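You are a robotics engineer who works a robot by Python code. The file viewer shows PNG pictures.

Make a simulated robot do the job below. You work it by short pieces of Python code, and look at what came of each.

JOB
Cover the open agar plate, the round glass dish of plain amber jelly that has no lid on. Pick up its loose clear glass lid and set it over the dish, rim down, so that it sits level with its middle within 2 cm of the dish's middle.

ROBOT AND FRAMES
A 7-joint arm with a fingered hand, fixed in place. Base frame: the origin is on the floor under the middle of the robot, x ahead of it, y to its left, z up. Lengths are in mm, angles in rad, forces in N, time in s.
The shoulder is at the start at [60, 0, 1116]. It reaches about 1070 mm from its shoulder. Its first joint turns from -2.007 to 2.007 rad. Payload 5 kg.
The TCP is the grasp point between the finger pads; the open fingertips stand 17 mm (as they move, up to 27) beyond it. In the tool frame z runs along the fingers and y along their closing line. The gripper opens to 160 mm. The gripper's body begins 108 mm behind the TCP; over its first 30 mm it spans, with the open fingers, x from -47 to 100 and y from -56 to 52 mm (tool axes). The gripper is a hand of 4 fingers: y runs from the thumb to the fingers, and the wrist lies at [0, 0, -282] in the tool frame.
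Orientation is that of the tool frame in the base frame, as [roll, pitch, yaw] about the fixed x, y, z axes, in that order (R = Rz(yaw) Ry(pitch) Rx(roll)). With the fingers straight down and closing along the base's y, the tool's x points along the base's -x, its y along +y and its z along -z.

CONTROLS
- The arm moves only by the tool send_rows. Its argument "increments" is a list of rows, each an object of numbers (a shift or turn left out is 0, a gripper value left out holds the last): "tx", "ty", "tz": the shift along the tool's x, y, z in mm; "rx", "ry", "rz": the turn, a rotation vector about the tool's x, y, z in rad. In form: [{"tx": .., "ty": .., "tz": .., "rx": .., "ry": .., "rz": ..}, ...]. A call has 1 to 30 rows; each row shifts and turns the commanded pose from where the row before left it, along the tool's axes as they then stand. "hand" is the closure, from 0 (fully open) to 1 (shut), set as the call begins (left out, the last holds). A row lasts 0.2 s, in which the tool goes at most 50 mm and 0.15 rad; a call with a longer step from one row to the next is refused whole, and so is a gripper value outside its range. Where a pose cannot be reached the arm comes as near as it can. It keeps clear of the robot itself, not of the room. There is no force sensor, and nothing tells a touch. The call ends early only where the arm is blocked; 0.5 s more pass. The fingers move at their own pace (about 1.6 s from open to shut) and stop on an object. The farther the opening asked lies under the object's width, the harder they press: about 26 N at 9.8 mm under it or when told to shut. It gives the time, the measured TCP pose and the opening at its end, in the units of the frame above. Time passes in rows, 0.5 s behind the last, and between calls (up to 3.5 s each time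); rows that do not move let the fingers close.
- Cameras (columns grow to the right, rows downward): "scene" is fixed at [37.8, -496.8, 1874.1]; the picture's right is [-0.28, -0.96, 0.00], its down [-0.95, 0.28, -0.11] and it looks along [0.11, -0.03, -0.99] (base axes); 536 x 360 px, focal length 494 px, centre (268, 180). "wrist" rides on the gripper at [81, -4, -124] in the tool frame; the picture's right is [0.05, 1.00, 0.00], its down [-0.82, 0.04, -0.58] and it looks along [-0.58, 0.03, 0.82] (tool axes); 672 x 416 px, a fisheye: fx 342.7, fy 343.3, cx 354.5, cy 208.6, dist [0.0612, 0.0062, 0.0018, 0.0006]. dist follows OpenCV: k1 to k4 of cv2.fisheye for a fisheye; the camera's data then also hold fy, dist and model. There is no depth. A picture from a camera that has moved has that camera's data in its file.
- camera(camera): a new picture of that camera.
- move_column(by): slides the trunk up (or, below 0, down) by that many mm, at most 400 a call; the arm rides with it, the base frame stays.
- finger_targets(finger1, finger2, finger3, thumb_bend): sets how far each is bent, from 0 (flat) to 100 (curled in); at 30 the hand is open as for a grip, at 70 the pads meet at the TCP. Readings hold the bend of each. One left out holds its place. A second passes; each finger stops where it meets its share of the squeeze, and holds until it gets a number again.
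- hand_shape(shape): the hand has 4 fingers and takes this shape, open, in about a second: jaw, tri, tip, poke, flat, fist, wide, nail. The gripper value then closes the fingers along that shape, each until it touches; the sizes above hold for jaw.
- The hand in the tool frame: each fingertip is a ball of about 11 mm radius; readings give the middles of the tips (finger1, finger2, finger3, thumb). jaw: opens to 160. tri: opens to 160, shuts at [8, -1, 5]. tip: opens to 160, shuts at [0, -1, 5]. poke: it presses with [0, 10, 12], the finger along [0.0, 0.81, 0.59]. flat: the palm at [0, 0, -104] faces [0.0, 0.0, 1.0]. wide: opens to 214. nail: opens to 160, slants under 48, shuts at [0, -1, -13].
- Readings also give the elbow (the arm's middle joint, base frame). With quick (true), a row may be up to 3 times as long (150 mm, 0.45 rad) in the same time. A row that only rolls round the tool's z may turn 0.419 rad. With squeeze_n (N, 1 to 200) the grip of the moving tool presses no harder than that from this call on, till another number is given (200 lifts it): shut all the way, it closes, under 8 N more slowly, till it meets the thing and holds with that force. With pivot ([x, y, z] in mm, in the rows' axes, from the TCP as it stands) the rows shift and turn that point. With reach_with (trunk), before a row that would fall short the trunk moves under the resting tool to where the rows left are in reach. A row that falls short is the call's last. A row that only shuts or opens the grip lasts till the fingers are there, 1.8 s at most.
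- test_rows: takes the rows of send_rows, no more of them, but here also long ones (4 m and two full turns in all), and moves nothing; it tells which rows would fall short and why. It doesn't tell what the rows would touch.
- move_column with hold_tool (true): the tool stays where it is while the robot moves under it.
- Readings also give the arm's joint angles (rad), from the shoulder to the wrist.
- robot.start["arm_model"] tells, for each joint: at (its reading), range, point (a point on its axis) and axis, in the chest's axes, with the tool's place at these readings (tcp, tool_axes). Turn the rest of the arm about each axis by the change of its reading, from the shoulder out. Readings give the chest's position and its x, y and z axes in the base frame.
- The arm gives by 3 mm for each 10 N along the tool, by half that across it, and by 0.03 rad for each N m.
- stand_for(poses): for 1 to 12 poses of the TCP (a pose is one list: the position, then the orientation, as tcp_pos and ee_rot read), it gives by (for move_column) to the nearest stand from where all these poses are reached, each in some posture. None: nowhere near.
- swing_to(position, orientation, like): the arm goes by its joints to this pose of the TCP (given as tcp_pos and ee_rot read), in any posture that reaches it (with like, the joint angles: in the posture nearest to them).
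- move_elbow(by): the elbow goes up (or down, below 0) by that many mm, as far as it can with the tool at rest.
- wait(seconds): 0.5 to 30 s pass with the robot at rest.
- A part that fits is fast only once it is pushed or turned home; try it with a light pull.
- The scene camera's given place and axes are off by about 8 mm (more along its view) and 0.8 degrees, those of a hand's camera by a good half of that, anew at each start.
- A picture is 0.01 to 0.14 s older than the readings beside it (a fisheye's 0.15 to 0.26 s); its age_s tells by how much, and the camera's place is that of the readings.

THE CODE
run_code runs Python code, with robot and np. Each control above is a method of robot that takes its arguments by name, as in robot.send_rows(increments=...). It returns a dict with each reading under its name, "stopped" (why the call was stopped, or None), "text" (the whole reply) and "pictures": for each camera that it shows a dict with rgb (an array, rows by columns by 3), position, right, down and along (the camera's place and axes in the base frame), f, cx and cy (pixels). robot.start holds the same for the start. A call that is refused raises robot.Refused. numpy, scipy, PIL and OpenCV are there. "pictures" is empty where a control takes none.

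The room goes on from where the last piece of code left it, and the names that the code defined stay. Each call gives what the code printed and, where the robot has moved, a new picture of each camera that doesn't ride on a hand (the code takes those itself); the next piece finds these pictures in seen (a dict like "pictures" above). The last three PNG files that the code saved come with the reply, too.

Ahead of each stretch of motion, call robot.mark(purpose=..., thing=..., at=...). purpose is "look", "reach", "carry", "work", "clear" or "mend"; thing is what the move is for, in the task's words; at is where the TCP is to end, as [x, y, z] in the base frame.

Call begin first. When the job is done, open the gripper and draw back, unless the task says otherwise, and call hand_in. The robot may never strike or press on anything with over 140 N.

Request:
begin()

```text
The code runs in /workdir/runs/start0.
clock: 0.0
tcp_pos: [359.0, -290.3, 1185.0]
ee_rot: [-3.142, 0.001, -3.141]
gripper_width: 160.0
shape: jaw
bend: [30.0, 30.0, 30.0, 30.0]
fingertips: [[30.2, 89.8, 7.2], [0.3, 89.9, 6.9], [-29.6, 90.7, 7.8], [0.5, -91.1, 3.6]]
joint angles: [0.796, -0.044, 0.024, 1.81, -0.494, 1.646, -2.836]
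elbow: [78.2, -16.1, 1503.0]
trunk travel left (down, up): [-725.0, 265.0]
chest position: [-0.5, -0.4, 1116.0]
chest axes: [[1.0, -0.0004, 0.0], [0.0004, 1.0, 0.0], [0.0, 0.0, 1.0]]
at 0 s; pictures: scene
```

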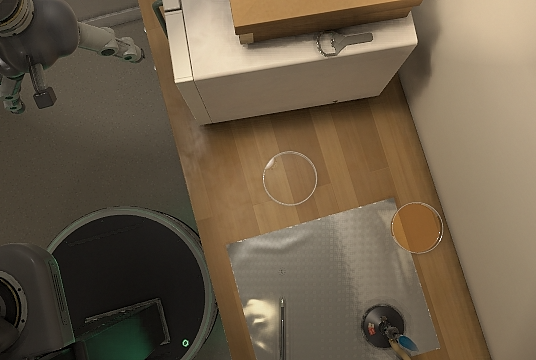

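```python
from PIL import Image
import cv2
print(robot.start.keys())
for k,v in robot.start.items():
    if k not in('pictures','text'): print(k,v)
p=robot.start['pictures']['scene']
print({k:v for k,v in p.items() if k!='rgb'})
im=Image.fromarray(p['rgb']).resize((1608,1080),Image.BICUBIC); im.save('s.png')
w=robot.camera(camera='wrist')
pw=w['pictures']['wrist']
print({k:v for k,v in pw.items() if k!='rgb'})
Image.fromarray(pw['rgb']).resize((1344,832),Image.BICUBIC).save('w.png')
```

```text
dict_keys(['stopped', 'text', 'clock', 'tcp_pos', 'ee_rot', 'gripper_width', 'shape', 'bend', 'fingertips', 'joint angles', 'elbow', 'trunk travel left (down, up)', 'chest position', 'chest axes', 'pictures', 'arm_model'])
stopped None
clock 0.0
tcp_pos [359.0, -290.3, 1185.0]
ee_rot [-3.142, 0.001, -3.141]
gripper_width 160.0
shape jaw
bend [30.0, 30.0, 30.0, 30.0]
fingertips [[30.2, 89.8, 7.2], [0.3, 89.9, 6.9], [-29.6, 90.7, 7.8], [0.5, -91.1, 3.6]]
joint angles [0.796, -0.044, 0.024, 1.81, -0.494, 1.646, -2.836]
elbow [78.2, -16.1, 1503.0]
trunk travel left (down, up) [-725.0, 265.0]
chest position [-0.5, -0.4, 1116.0]
chest axes [[1.0, -0.0004, 0.0], [0.0004, 1.0, 0.0], [0.0, 0.0, 1.0]]
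arm_model {'at': [0.79622, -0.04311, 0.02478, 1.80956, -0.49323, 1.64532, -2.83633], 'range': [[-1.95477, 1.95477], [-0.31416, 2.70526], [-2.56563, 2.56563], [0.03491, 2.56563], [-2.86234, 2.86234], [-2.86234, 2.86234], [-3.00197, 3.00197]], 'point': [[60.0, 0.0, -99.9], [60.0, 0.0, 0.1], [56.5, 3.6, 116.0], [76.7, -15.6, 388.3], [170.6, -107.0, 402.6], [358.6, -289.9, 350.7], [358.6, -289.9, 280.7]], 'axis': [[0.0, 0.0, -1.0], [0.7147, 0.6994, 0.0], [-0.0301, 0.0308, 0.9991], [0.6972, 0.7169, -0.0011], [0.7031, -0.684, -0.1944], [0.826, 0.2599, -0.5002], [0.0, 0.0001, -1.0]], 'slides': [False, False, False, False, False, False, False], 'tcp': [358.6, -289.8, 68.9], 'tool_axes': [[-1.0, 0.0004, 0.0], [0.0004, 1.0, 0.0001], [0.0, 0.0001, -1.0]]}
{'position': array([  37.8, -496.8, 1874.1]), 'right': array([-0.2803, -0.9599,  0.    ]), 'down': array([-0.9538,  0.2786, -0.1125]), 'along': array([ 0.108 , -0.0315, -0.9937]), 'f': 494.5, 'cx': 268.0, 'cy': 180.0, 'age_s': 0.033}
{'position': array([ 277.3, -293.4, 1309.1]), 'right': array([-0.0519,  0.9986, -0.001 ]), 'down': array([0.8153, 0.043 , 0.5774]), 'along': array([ 0.5767,  0.0291, -0.8164]), 'f': 342.7, 'cx': 354.5, 'cy': 208.6, 'fy': 343.3, 'dist': array([0.0612, 0.0062, 0.0018, 0.0006]), 'model': 'fisheye', 'age_s': 0.174}
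at 0 s; pictures: s.png, w.png
```

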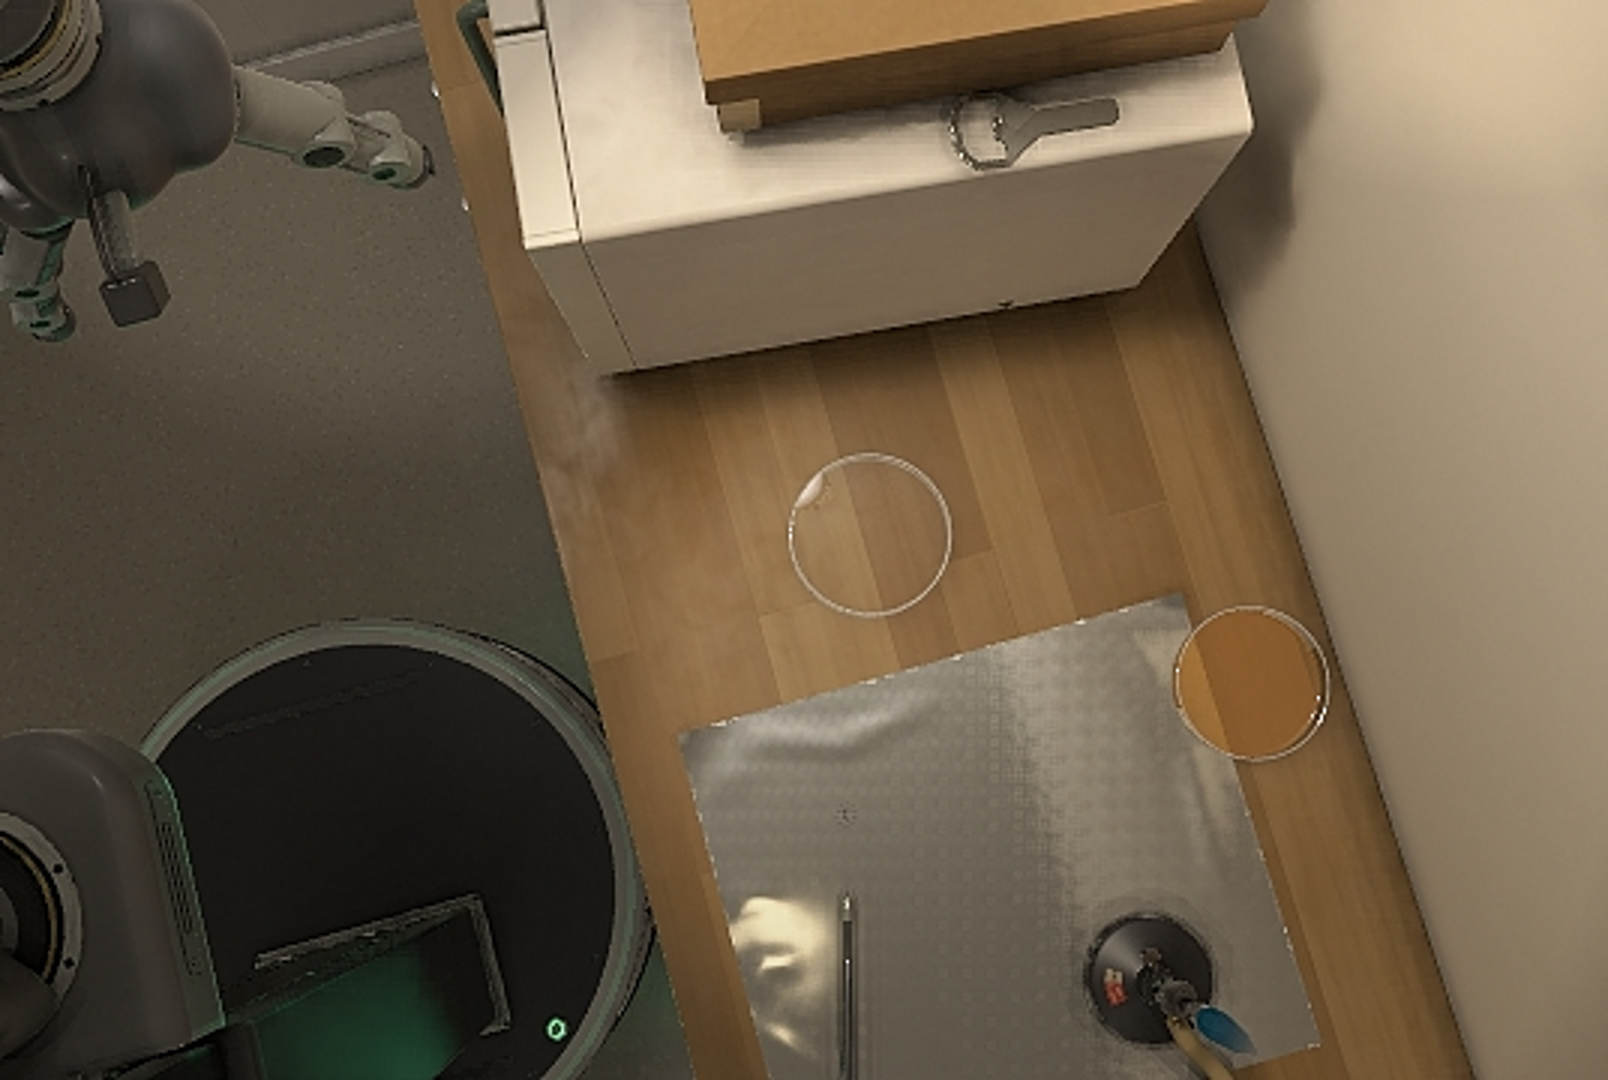

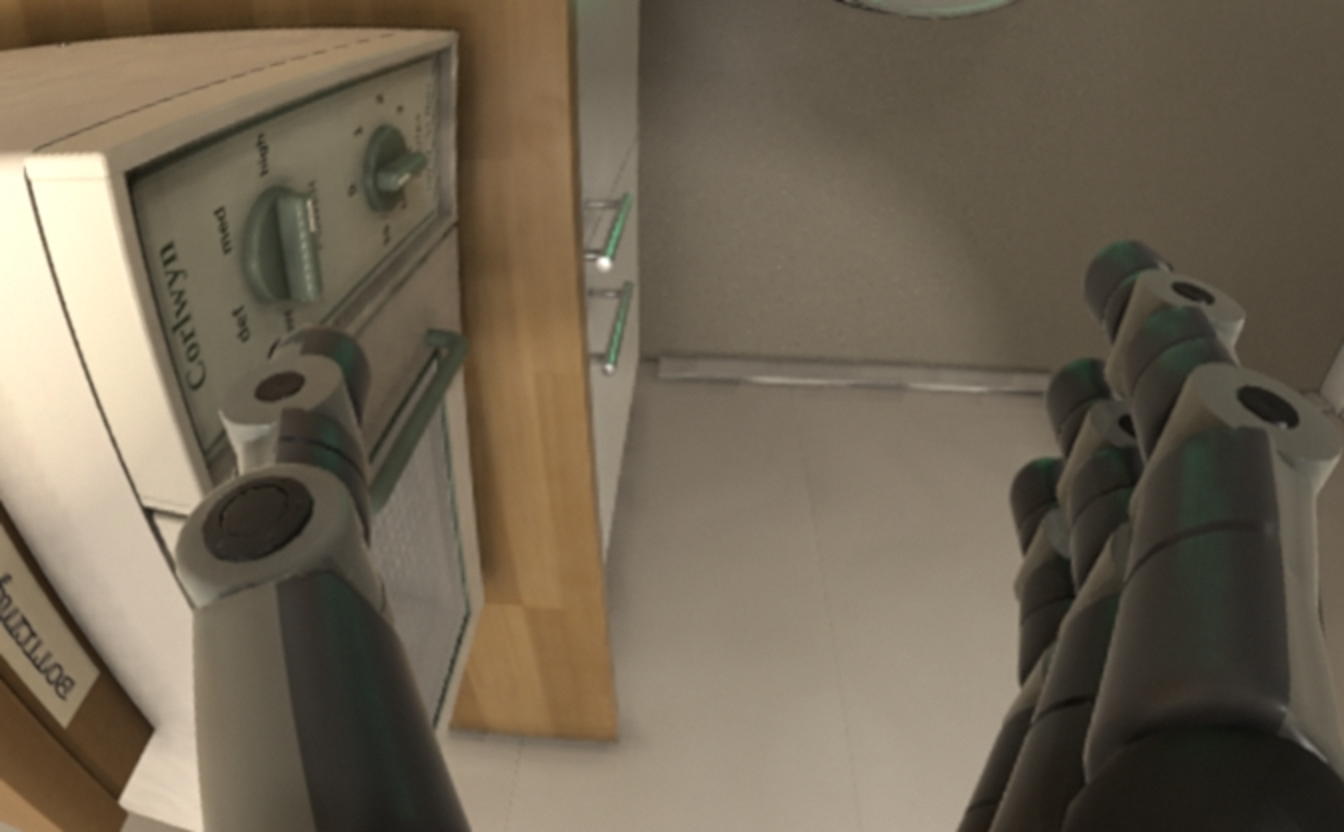

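```python
def ray(p,u,v):
    if p.get('model')=='fisheye':
        K=np.array([[p['f'],0,p['cx']],[0,p['fy'],p['cy']],[0,0,1.]])
        x,y=cv2.fisheye.undistortPoints(np.array([[[u,v]]],float),K,np.array(p['dist'],float))[0,0]
    else:
        x=(u-p['cx'])/p['f']; y=(v-p['cy'])/p['f']
    d=np.array(p['along'])+x*np.array(p['right'])+y*np.array(p['down'])
    return np.array(p['position'],float),d/np.linalg.norm(d)
def proj(p,X):
    X=np.atleast_2d(X)-np.array(p['position'])
    c=np.stack([X@p['right'],X@p['down'],X@p['along']],1)
    if p.get('model')=='fisheye':
        r=np.hypot(c[:,0],c[:,1]); th=np.arctan2(r,c[:,2]); k=p['dist']
        td=th*(1+k[0]*th**2+k[1]*th**4+k[2]*th**6+k[3]*th**8)
        return np.stack([p['cx']+p['f']*td*c[:,0]/r,p['cy']+p['fy']*td*c[:,1]/r],1)
    return np.stack([p['cx']+p['f']*c[:,0]/c[:,2],p['cy']+p['f']*c[:,1]/c[:,2]],1)
def tri(*rs):
    A=np.zeros((3,3));b=np.zeros(3)
    for o,d in rs:
        M=np.eye(3)-np.outer(d,d);A+=M;b+=M@o
    X=np.linalg.solve(A,b)
    return X,[round(float(np.linalg.norm(np.cross(X-o,d))),1) for o,d in rs]
def onz(p,u,v,z):
    o,d=ray(p,u,v); return o+d*(z-o[2])/d[2]
ps0=p; pw0=pw
print(tri(ray(ps0,600/3,376/3),ray(pw0,457/2,33/2)))
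print(tri(ray(ps0,525/3,247/3),ray(pw0,105/2,155/2)))
print(tri(ray(ps0,581/3,240/3),ray(pw0,27/2,155/2)))
print(tri(ray(ps0,497/3,36/3),ray(pw0,205/2,515/2)))
def crop(p,u0,v0,u1,v1,s,name):
    Image.fromarray(p['rgb'][v0:v1,u0:u1]).resize(((u1-u0)*s,(v1-v0)*s),Image.BICUBIC).save(name)
crop(ps0,245,135,335,225,10,'lid.png')
crop(ps0,372,183,462,273,10,'dish.png')
crop(ps0,150,50,250,150,10,'mw.png')
```

```text
(array([ 295.71081471, -431.51822896,  904.08288022]), [9.3, 9.3])
(array([ 296.39637504, -429.99899709, 1176.17034322]), [7.4, 7.4])
(array([ 292.71240168, -457.08743155, 1176.38446758]), [8.0, 8.0])
(array([ 402.33613797, -440.85972703, 1180.48891335]), [8.4, 8.4])
at 0 s; pictures: lid.png, dish.png, mw.png
```

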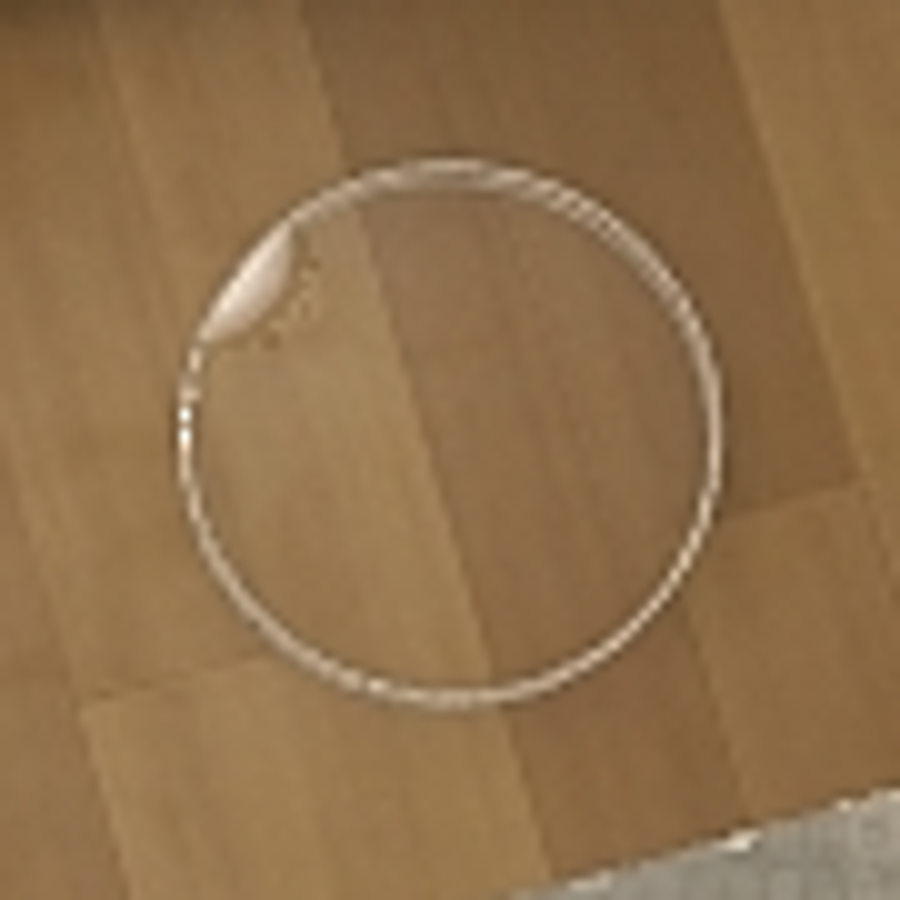

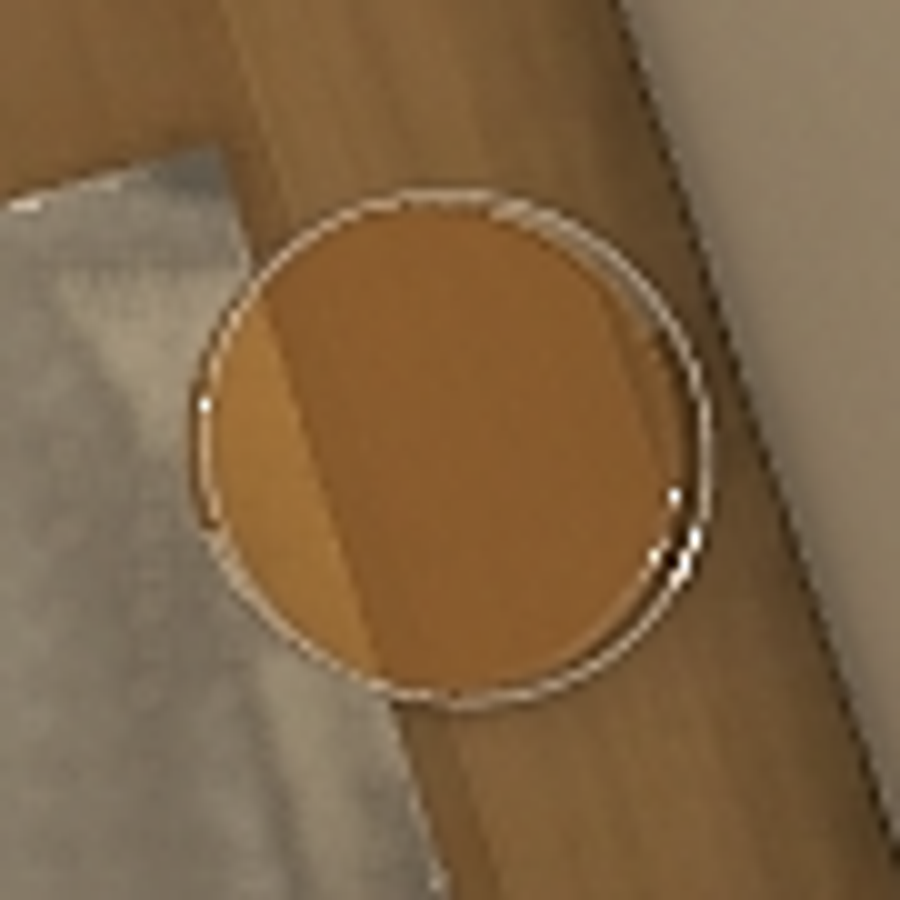

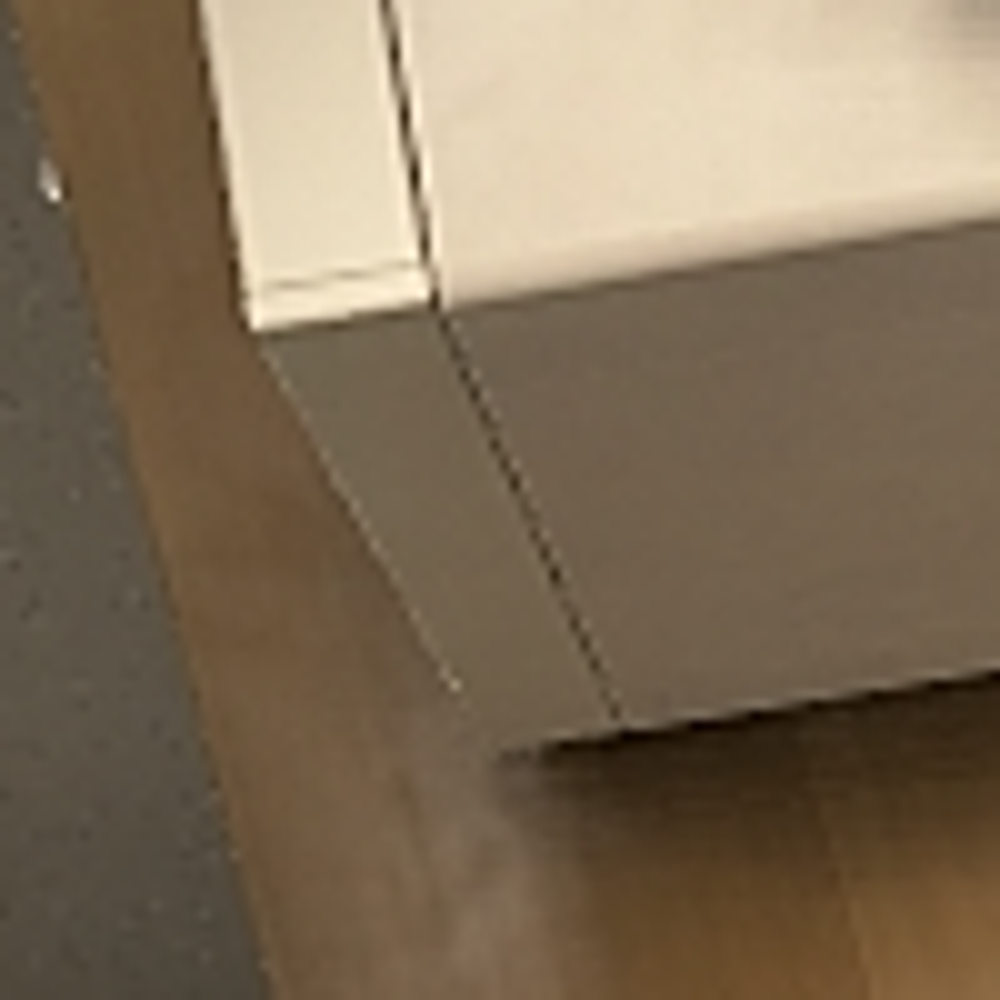

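```python
def circ(p,pts,z):
    P=np.array([onz(p,u,v,z) for u,v in pts])[:,:2]
    A=np.c_[2*P,np.ones(len(P))]; s=np.linalg.lstsq(A,(P**2).sum(1),rcond=None)[0]
    r=np.sqrt(s[2]+s[0]**2+s[1]**2)
    return s[:2].round(1),round(r,1),np.std(np.linalg.norm(P-s[:2],axis=1)).round(2)
lidp=[(245+a/10-.5,135+b/10-.5) for a,b in [(450,165),(715,430),(450,700),(185,430),(640,620),(265,625),(640,245),(290,215)]]
dishp=[(372+a/10-.5,183+b/10-.5) for a,b in [(440,195),(706,440),(460,704),(204,440),(640,630),(280,630),(630,270),(270,270)]]
for z in (880,900,915):
    print(z,'lid',circ(ps0,lidp,z),'dish',circ(ps0,dishp,z))
for n,(u,v) in dict(wall1=(1200,235),wall2=(1478,1078),edge1=(415,0),edge2=(690,1078),mwA=(600,376),mwB=(1138,288),foil1=(680,735),foil2=(1183,593),foil3=(1320,1046),burner=(1148,978),loop=(847,895)).items():
    print(n,onz(ps0,u/3,v/3,897).round())
print(onz(ps0,1253/3,130/3,1177), onz(ps0,707/3,103/3,1200))
for z in (1000,1050,1100): print('flame',onz(ps0,1200/3,1010/3,z),onz(ps0,1250/3,1050/3,z))
print(proj(ps0,[[359,-290.3-91,1181],[359,-290.3+90,1178]])*3)
```

```text
880 lid (array([ 138.5, -571.4]), np.float64(54.2), np.float64(0.37)) dish (array([ -29.3, -787.9]), np.float64(50.7), np.float64(0.26))
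900 lid (array([ 136.5, -569.9]), np.float64(53.1), np.float64(0.36)) dish (array([ -27.9, -782. ]), np.float64(49.6), np.float64(0.25))
915 lid (array([ 135. , -568.8]), np.float64(52.3), np.float64(0.36)) dish (array([ -26.9, -777.6]), np.float64(48.9), np.float64(0.25))
wall1 [ 269. -844.  897.]
wall2 [-307. -843.  897.]
edge1 [ 580. -375.  897.]
edge2 [-167. -361.  897.]
mwA [ 289. -427.  897.]
mwB [ 245. -793.  897.]
foil1 [  44. -414.  897.]
foil2 [  40. -758.  897.]
foil3 [-260. -753.  897.]
burner [-189. -660.  897.]
loop [ -85. -490.  897.]
[ 245.47169197 -785.76423009 1177.        ] [ 323.628488   -532.45331561 1200.        ]
flame [-190.6333181  -666.18365901 1000.        ] [-219.73575509 -686.71819258 1000.        ]
flame [-177.56654553 -656.49462692 1050.        ] [-205.00427385 -675.8545504  1050.        ]
flame [-164.49977295 -646.80559483 1100.        ] [-190.2727926  -664.99090822 1100.        ]
[[389.93687536 135.60785877]
 [ 28.91976344 239.09707382]]
at 0 s; pictures: none, as the robot has not moved
```

```python
from scipy.spatial.transform import Rotation as Ro, Slerp
def Rof(r): return Ro.from_euler('xyz',r['ee_rot']).as_matrix()
def Rtool(yaw_deg,tilt_deg,roll_deg=0):
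    # yaw 0: tool x -> base +y, tool y -> base +x ; tilt: wrist leans toward tool +x
    R0=np.array([[0,1,0],[1,0,0],[0,0,-1.]]).T
    return Ro.from_euler('z',yaw_deg,degrees=True).as_matrix()@R0@Ro.from_euler('y',-tilt_deg,degrees=True).as_matrix()@Ro.from_euler('x',roll_deg,degrees=True).as_matrix()
def rows_from(poses,P0,R0):
    rows=[];P=np.array(P0,float);R=R0
    for Pn,Rn in poses:
        t=R.T@(np.array(Pn,float)-P); w=Ro.from_matrix(R.T@Rn).as_rotvec()
        rows.append(dict(tx=float(t[0]),ty=float(t[1]),tz=float(t[2]),rx=float(w[0]),ry=float(w[1]),rz=float(w[2])))
        P=np.array(Pn,float);R=Rn
    return rows
st=robot.start
P0=np.array(st['tcp_pos']);R0=Rof(st)
print(Rtool(0,5).round(3))
for tilt in (0,3,6,10):
    R=Rtool(0,tilt)
    for d in ([-27,-780],[-5,-770]):
        r=robot.test_rows(increments=rows_from([([170,-350,1185],Rtool(40,0)),([145,-560,1060],R),([145,-560,925],R),([145,-560,980],R),(d+[980],R),(d+[930],R)],P0,R0))
        print(tilt,d,r['text'])
        print(robot.stand_for(poses=[[145,-560,925]+list(Ro.from_matrix(R).as_euler('xyz')),d+[930]+list(Ro.from_matrix(R).as_euler('xyz')),d+[980]+list(Ro.from_matrix(R).as_euler('xyz'))])['text'])
crop(ps0,0,0,160,120,8,'hand.png')
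```

```text
[[ 0.     1.     0.   ]
 [ 0.996  0.    -0.087]
 [-0.087  0.    -0.996]]
0 [-27, -780] would fall short: row 5, 6 (row 5: the arm is stretched; short by 16.0 mm and 0.0 rad; the last pose is in reach with the trunk moved by 50.0 mm; with reach_with the robot looks for a place from which the rows are in reach)
fingertips at the last pose, as now bent (base frame): [[62.0, -749.0, 923.0], [62.0, -779.0, 923.0], [62.0, -809.0, 923.0], [-120.0, -779.0, 927.0]]
by: None
0 [-5, -770] every row is in reach
fingertips at the last pose, as now bent (base frame): [[84.0, -739.0, 923.0], [84.0, -769.0, 923.0], [84.0, -799.0, 923.0], [-98.0, -769.0, 926.0]]
by: None
3 [-27, -780] every row is in reach
fingertips at the last pose, as now bent (base frame): [[62.0, -750.0, 922.0], [62.0, -780.0, 923.0], [62.0, -810.0, 925.0], [-120.0, -779.0, 927.0]]
by: None
3 [-5, -770] every row is in reach
fingertips at the last pose, as now bent (base frame): [[84.0, -740.0, 922.0], [84.0, -770.0, 923.0], [84.0, -800.0, 925.0], [-98.0, -769.0, 927.0]]
by: None
6 [-27, -780] every row is in reach
fingertips at the last pose, as now bent (base frame): [[62.0, -750.0, 920.0], [62.0, -780.0, 923.0], [62.0, -810.0, 926.0], [-120.0, -780.0, 926.0]]
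by: None
6 [-5, -770] every row is in reach
fingertips at the last pose, as now bent (base frame): [[84.0, -740.0, 920.0], [84.0, -770.0, 923.0], [84.0, -800.0, 926.0], [-98.0, -770.0, 926.0]]
by: 100.0
10 [-27, -780] every row is in reach
fingertips at the last pose, as now bent (base frame): [[62.0, -751.0, 918.0], [62.0, -781.0, 924.0], [62.0, -810.0, 929.0], [-120.0, -780.0, 927.0]]
by: 100.0
10 [-5, -770] every row is in reach
fingertips at the last pose, as now bent (base frame): [[84.0, -741.0, 918.0], [84.0, -771.0, 924.0], [84.0, -800.0, 929.0], [-98.0, -770.0, 927.0]]
by: 100.0
at 0 s; pictures: scene, hand.png
```

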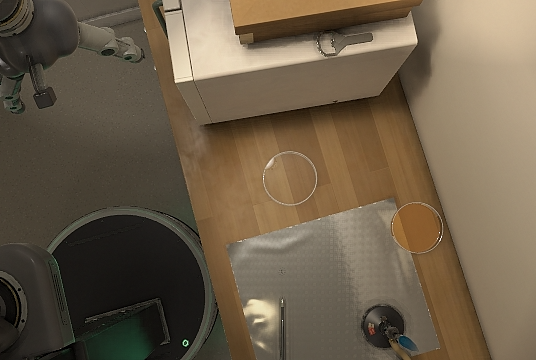

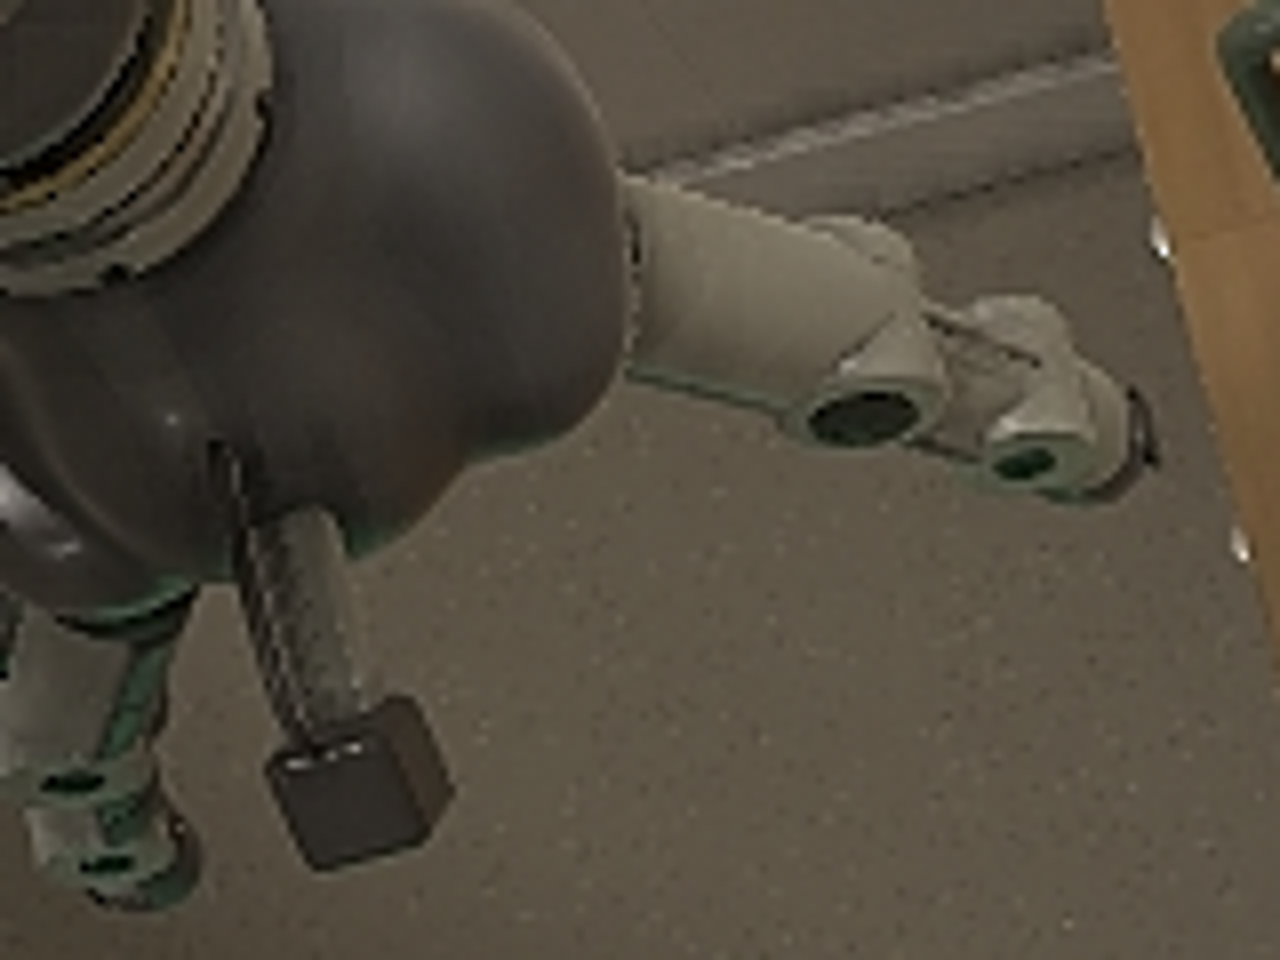

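```python
def ease(n):
    t=np.arange(1,n+1)/n
    return 0.35*t+0.65*(t*t*(3-2*t))
def bez(pts,s):
    pts=[np.array(q,float) for q in pts]
    while len(pts)>1: pts=[a*(1-s)+b*s for a,b in zip(pts[:-1],pts[1:])]
    return pts[0]
def path(pts,Ra,Rb,n):
    sl=Slerp([0,1],Ro.from_matrix([Ra,Rb]))
    return [(bez(pts,s),sl(min(1,s)).as_matrix()) for s in ease(n)]
TILT=3
RG=Rtool(0,TILT)
poses=path([P0,[200,-270,1195],[145,-380,1180],[148,-520,1090]],R0,RG,16)
rows=rows_from(poses,P0,R0)
# clearance to the microwave box
hp=np.array([[x,y,z] for x in(-50,50) for y in(-106,101) for z in (17,-60)]+[[100,0,-124]])
def dbox(Q):
    lo=np.array([280,-800,890]);hi=np.array([800,-420,1185])
    return np.linalg.norm(np.maximum(0,np.maximum(lo-Q,Q-hi)),axis=1).min()
print([round(dbox(P+hp@R.T)) for P,R in poses])
print(robot.test_rows(increments=rows)['text'])
```

```text
[23, 21, 18, 12, 21, 58, 94, 111, 74, 35, 9, 16, 21, 26, 29, 31]
every row is in reach
fingertips at the last pose, as now bent (base frame): [[237.0, -490.0, 1082.0], [237.0, -520.0, 1083.0], [237.0, -550.0, 1085.0], [55.0, -519.0, 1086.0]]
at 0 s; pictures: scene
```

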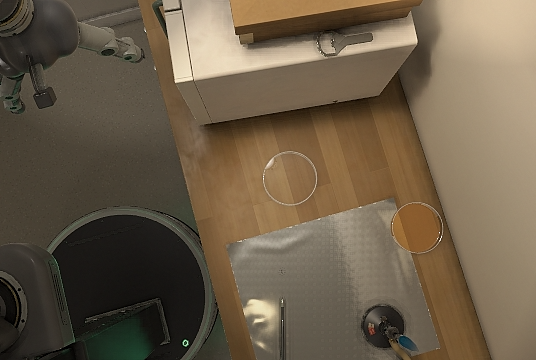

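```python
poses=path([P0,[200,-235,1200],[105,-360,1185],[140,-520,1085]],R0,RG,16)
rows=rows_from(poses,P0,R0)
hp=np.array([[x,101,z] for x in(-50,50) for z in (17,-60)]+[[x,-106,z] for x in(-18,18) for z in (17,-60)]+[[100,0,-124]])
cl=[round(dbox(P+hp@R.T)) for P,R in poses]; print(cl)
t=robot.test_rows(increments=rows)['text']; print(t)
assert min(cl)>18 and t.startswith('every')
robot.mark(purpose='reach',thing='clear glass lid',at=[140,-570,925])
for q in rows: q['hand']=0.15
try:
    r=robot.send_rows(increments=rows)
except Exception as e:
    print('refused',e)
    for q in rows: q.pop('hand')
    r=robot.send_rows(increments=rows,hand=0.15)
print(r['text'])
cmdP,cmdR=poses[-1]
r1=r
pw1=robot.camera(camera='wrist')['pictures']['wrist']
ps1=robot.camera(camera='scene')['pictures']['scene']
Image.fromarray(pw1['rgb']).resize((1344,832),Image.BICUBIC).save('w.png')
Image.fromarray(ps1['rgb']).resize((1608,1080),Image.BICUBIC).save('s.png')
```

```text
[27, 31, 35, 40, 66, 99, 134, 131, 94, 56, 31, 35, 38, 40, 40, 39]
every row is in reach
fingertips at the last pose, as now bent (base frame): [[229.0, -490.0, 1076.0], [229.0, -520.0, 1078.0], [229.0, -550.0, 1080.0], [47.0, -519.0, 1081.0]]
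refused a row must be an object with the names that the interface gives
clock: 3.7
tcp_pos: [139.3, -518.0, 1085.0]
ee_rot: [-3.134, 0.049, 1.567]
gripper_width: 135.2
shape: jaw
bend: [36.0, 36.0, 36.0, 37.0]
fingertips: [[30.0, 78.0, 6.6], [0.2, 78.0, 7.2], [-29.5, 77.8, 6.9], [-0.4, -80.5, 4.2]]
joint angles: [1.164, 0.255, -0.29, 1.721, -0.309, 1.33, -1.84]
elbow: [103.8, -126.1, 1482.1]
joints allow a turn about the tool's z of: [6.283, -1.222]
trunk travel left (down, up): [-725.0, 265.0]
chest position: [-1.6, -0.5, 1116.8]
chest axes: [[1.0, 0.0, -0.0002], [0.0, 1.0, 0.0001], [0.0002, -0.0001, 1.0]]
at 4 s; pictures: scene, w.png, s.png
```

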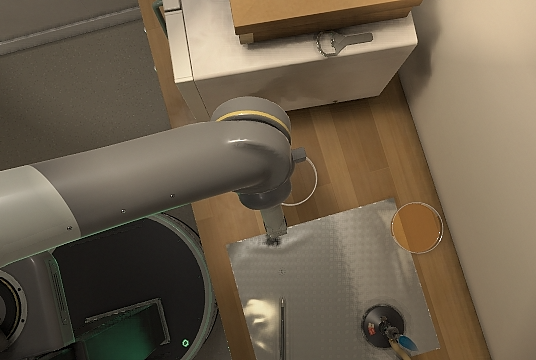

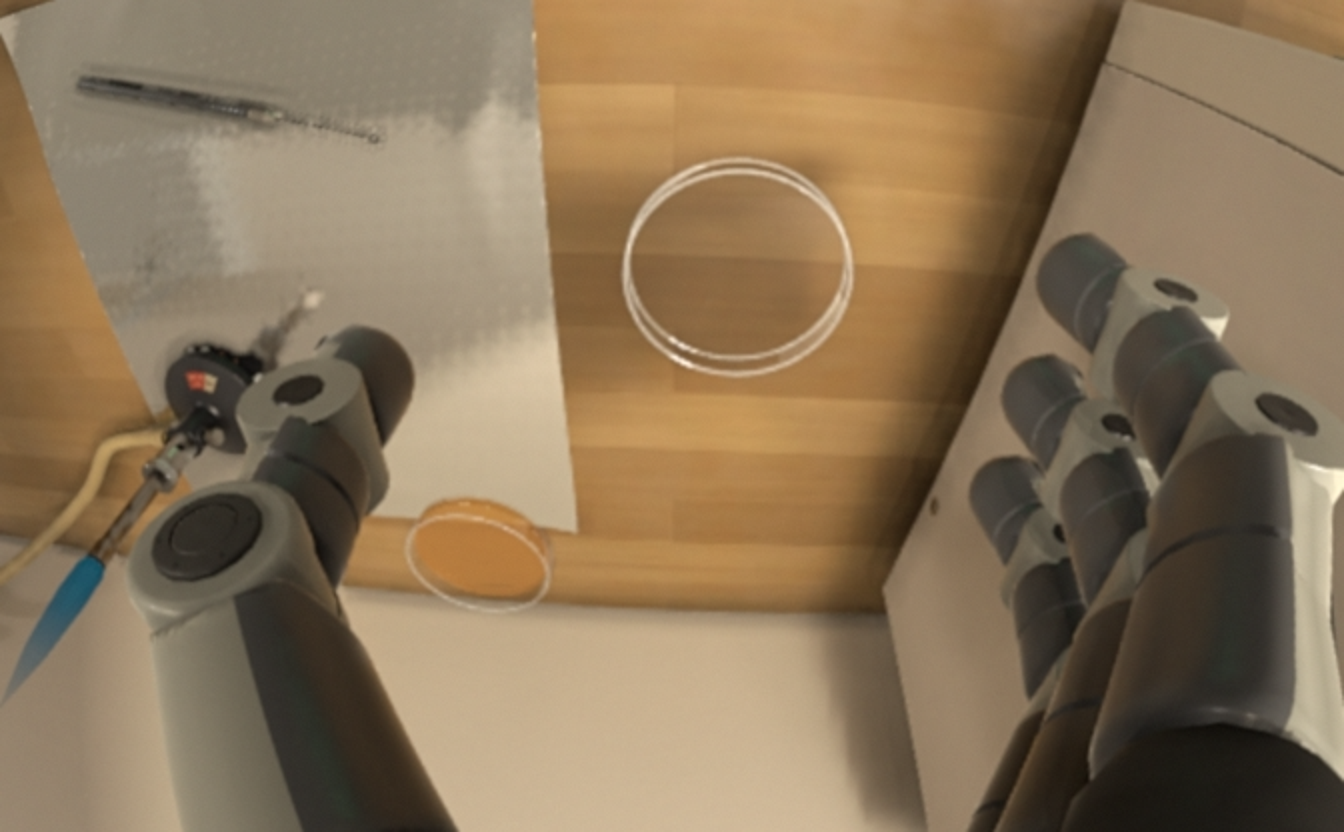

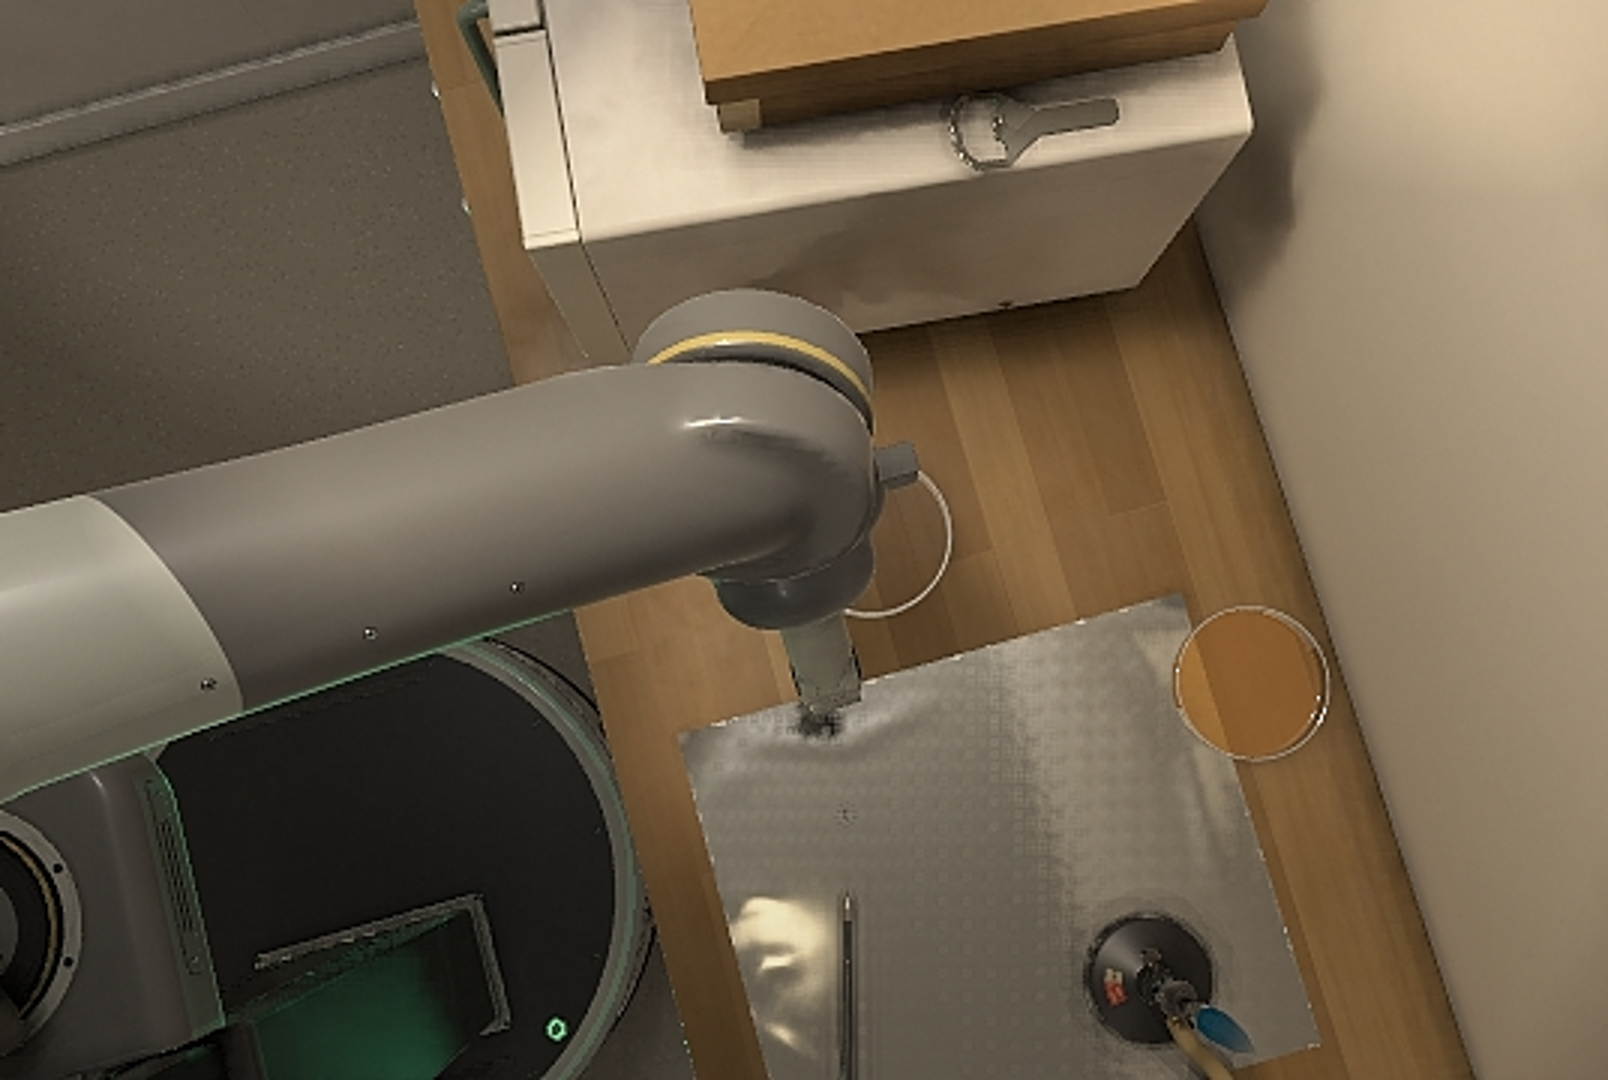

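```python
crop(pw1,300,68,440,198,8,'lid.png')
crop(pw1,190,235,300,320,10,'dish.png')
print({k:v for k,v in pw1.items() if k!='rgb'})
for n,(a,b) in dict(foil2=((1183,593),(577,532)),mwA=((600,376),(1128,2)),mwseam=((637,368),(1104,63)),mwB=((1138,288),(884,590)),screw=((1006,304),(934,507)),loop=((845,816),(376,137)),joint=((1168,503),(672,468))).items():
    print(n,tri(ray(ps0,a[0]/3-.5,a[1]/3-.5),ray(pw1,b[0]/2-.5,b[1]/2-.5)))
print(tri(ray(pw0,457/2-.5,33/2-.5),ray(pw1,1128/2-.5,2/2-.5)))
```

```text
{'position': array([ 136.4, -431. , 1205.6]), 'right': array([ 0.9988,  0.0484, -0.0093]), 'down': array([ 0.0437, -0.7854,  0.6175]), 'along': array([ 0.0226, -0.6172, -0.7865]), 'f': 342.7, 'cx': 354.5, 'cy': 208.6, 'fy': 343.3, 'dist': array([0.0612, 0.0062, 0.0018, 0.0006]), 'model': 'fisheye', 'age_s': 0.177}
foil2 (array([  52.45105496, -757.79243735,  908.86353705]), [11.7, 11.7])
mwA (array([ 268.08510792, -430.49651285,  983.76640345]), [2.5, 2.5])
mwseam (array([ 269.7695158 , -452.93045425,  973.69735109]), [2.8, 2.8])
mwB (array([ 250.28639204, -777.08039385,  937.08570137]), [12.5, 12.5])
screw (array([ 258.74333613, -688.63331676,  949.65022615]), [10.2, 10.2])
loop (array([ -32.1443088 , -509.13832024,  884.26055101]), [8.1, 8.1])
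joint (array([ 113.73381004, -792.08084476,  808.36155148]), [6.9, 6.9])
(array([ 301.80747109, -427.58739813,  928.5519412 ]), [0.3, 0.3])
at 4 s; pictures: lid.png, dish.png
```

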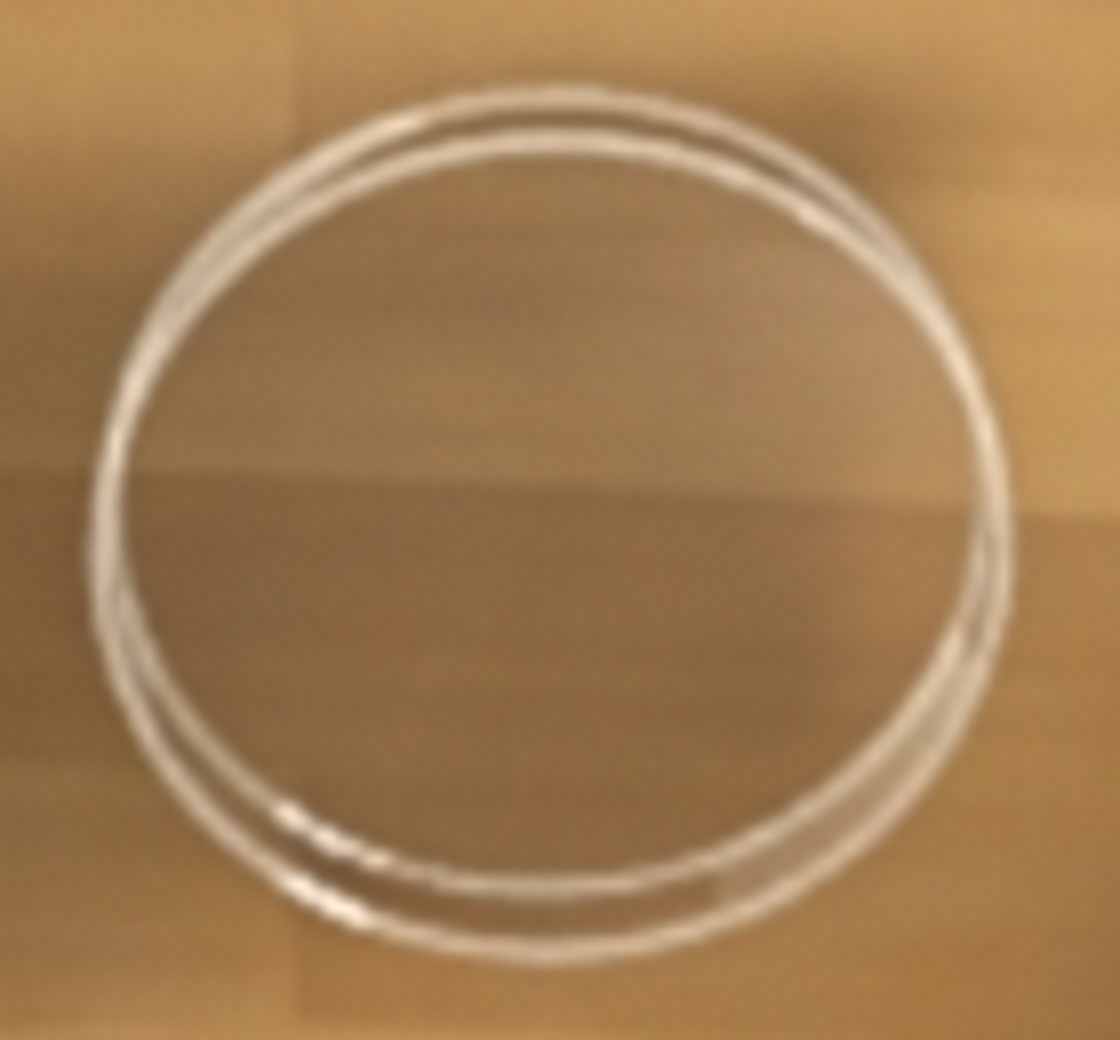

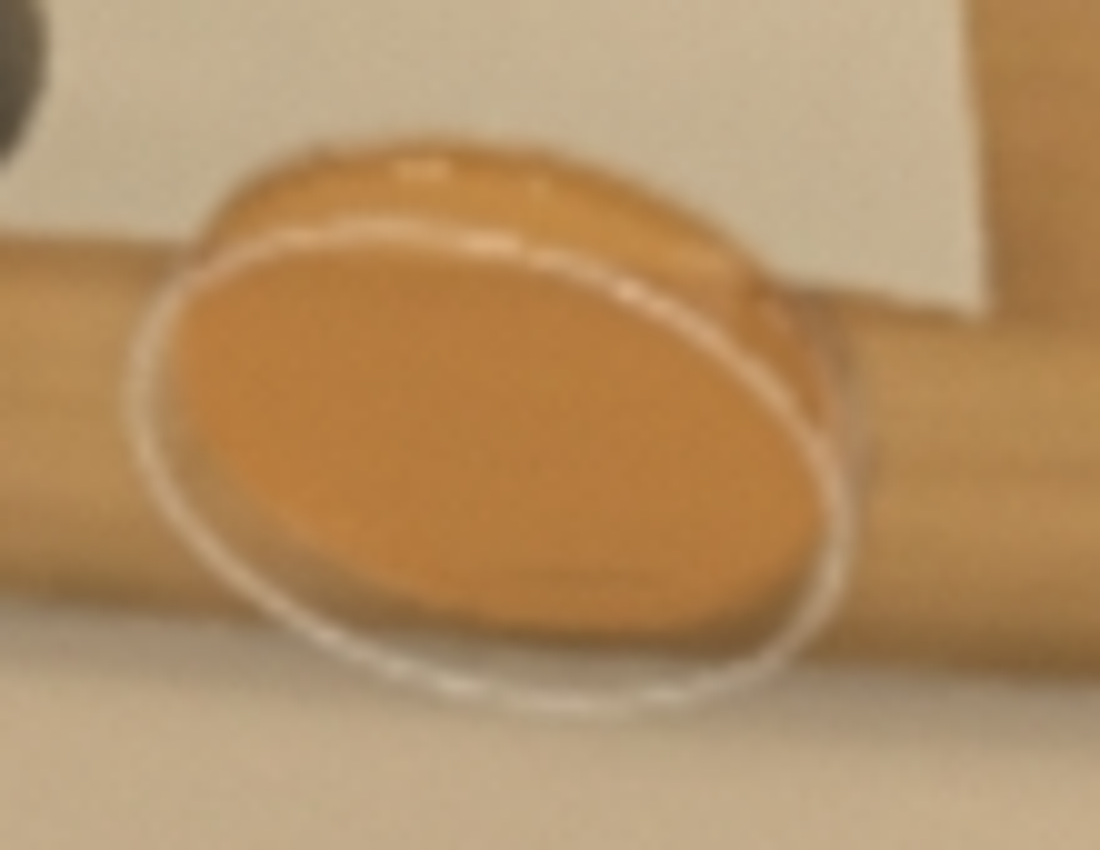

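```python
from scipy.optimize import least_squares
from scipy.ndimage import map_coordinates, gaussian_filter
def c8(pts,u0,v0,s): return [(u0+a/s-.5,v0+b/s-.5) for a,b in pts]
lb=c8([(560,95),(400,125),(750,140),(550,887),(330,838),(770,835),(190,715),(900,725)],300,68,8)
lt=c8([(555,143),(330,195),(810,215),(550,953),(330,905),(770,895),(150,740),(950,725)],300,68,8)
dt=c8([(400,232),(630,290),(835,500),(770,665),(580,706),(330,635),(140,400),(200,280)],190,235,10)
for z in (900,910,920,930,940): print(z,circ(pw1,lb,z),circ(pw1,lt,z),circ(pw1,dt,z))
def ringpts(c,r,z,n=72):
    a=np.linspace(0,2*np.pi,n,endpoint=False)
    return np.c_[c[0]+r*np.cos(a),c[1]+r*np.sin(a),np.full(n,z)]
def ridge(p,uv,w=2.0,ch=2,minc=8):
    g=gaussian_filter(p['rgb'][:,:,ch].astype(float),0.5)
    T=np.roll(uv,-1,0)-np.roll(uv,1,0);T/=np.linalg.norm(T,axis=1)[:,None];N=np.c_[T[:,1],-T[:,0]]
    s=np.linspace(-w,w,41);out=[];idx=[]
    for i,(q,n,t) in enumerate(zip(uv,N,T)):
        if not(3<q[0]<g.shape[1]-4 and 3<q[1]<g.shape[0]-4): continue
        pr=np.mean([map_coordinates(g,[q[1]+s*n[1]+k*t[1],q[0]+s*n[0]+k*t[0]],order=3,prefilter=False) for k in(-1,0,1)],0)
        j=pr.argmax()
        if 2<j<38 and pr[j]-max(pr[0],pr[-1])>minc: out.append(q+s[j]*n);idx.append(i)
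    return np.array(out),np.array(idx)
def getring(p,pts,z,w=2.0,other=None,sep=4,n=90,minc=8):
    c,r,_=circ(p,pts,z)
    for it in range(2):
        uv=proj(p,ringpts(c,r,z,n))
        o,idx=ridge(p,uv,w,minc=minc)
        if other is not None:
            keep=np.array([np.linalg.norm(other-q,axis=1).min()>sep for q in o]);o=o[keep]
        c,r,sd=circ(p,o,z)
    print('ring',len(o),c,r,sd)
    return o
def curve(p,pts,z):
    c,r,_=circ(p,pts,z);return proj(p,ringpts(c,r,z,720))
LB1=getring(pw1,lb,915,other=curve(pw1,lt,927))
LT1=getring(pw1,lt,927,other=curve(pw1,lb,915))
DT1=getring(pw1,dt,930,w=2.5)
LT0=getring(ps0,lidp,927)
DT0=getring(ps0,dishp,930)
def show(p,sets,box,s,name):
    u0,v0,u1,v1=box
    im=np.array(Image.fromarray(p['rgb'][v0:v1,u0:u1]).resize(((u1-u0)*s,(v1-v0)*s),Image.BICUBIC))
    for S,col in zip(sets,[(255,0,0),(0,255,0),(0,0,255),(255,0,255),(0,255,255)]):
        for q in S: cv2.circle(im,(int((q[0]+.5-u0)*s),int((q[1]+.5-v0)*s)),2,col,-1)
    Image.fromarray(im).save(name)
show(pw1,[LB1,LT1,DT1],(190,60,440,320),4,'a.png')
show(ps0,[LT0,DT0],(250,140,460,265),6,'b.png')
```

```text
900 (array([ 154.4, -576. ]), np.float64(53.5), np.float64(0.24)) (array([ 154.4, -583.9]), np.float64(56.0), np.float64(0.16)) (array([ -16.6, -817.4]), np.float64(53.1), np.float64(0.39))
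910 (array([ 153.8, -571.3]), np.float64(51.8), np.float64(0.23)) (array([ 153.8, -578.8]), np.float64(54.1), np.float64(0.16)) (array([ -11.6, -804.7]), np.float64(51.4), np.float64(0.38))
920 (array([ 153.2, -566.5]), np.float64(50.0), np.float64(0.22)) (array([ 153.2, -573.8]), np.float64(52.3), np.float64(0.15)) (array([  -6.6, -792.1]), np.float64(49.7), np.float64(0.37))
930 (array([ 152.6, -561.8]), np.float64(48.3), np.float64(0.22)) (array([ 152.6, -568.8]), np.float64(50.5), np.float64(0.14)) (array([  -1.5, -779.4]), np.float64(47.9), np.float64(0.35))
940 (array([ 152. , -557.1]), np.float64(46.5), np.float64(0.21)) (array([ 152. , -563.8]), np.float64(48.6), np.float64(0.14)) (array([   3.5, -766.8]), np.float64(46.2), np.float64(0.34))
ring 51 [ 153.3 -569. ] 51.0 0.18
ring 54 [ 153.1 -570.2] 51.0 0.13
ring 79 [  -2.  -779.2] 47.9 0.4
ring 90 [ 132.9 -568. ] 51.0 0.45
ring 64 [ -25.8 -772.9] 48.1 0.4
at 4 s; pictures: a.png, b.png
```

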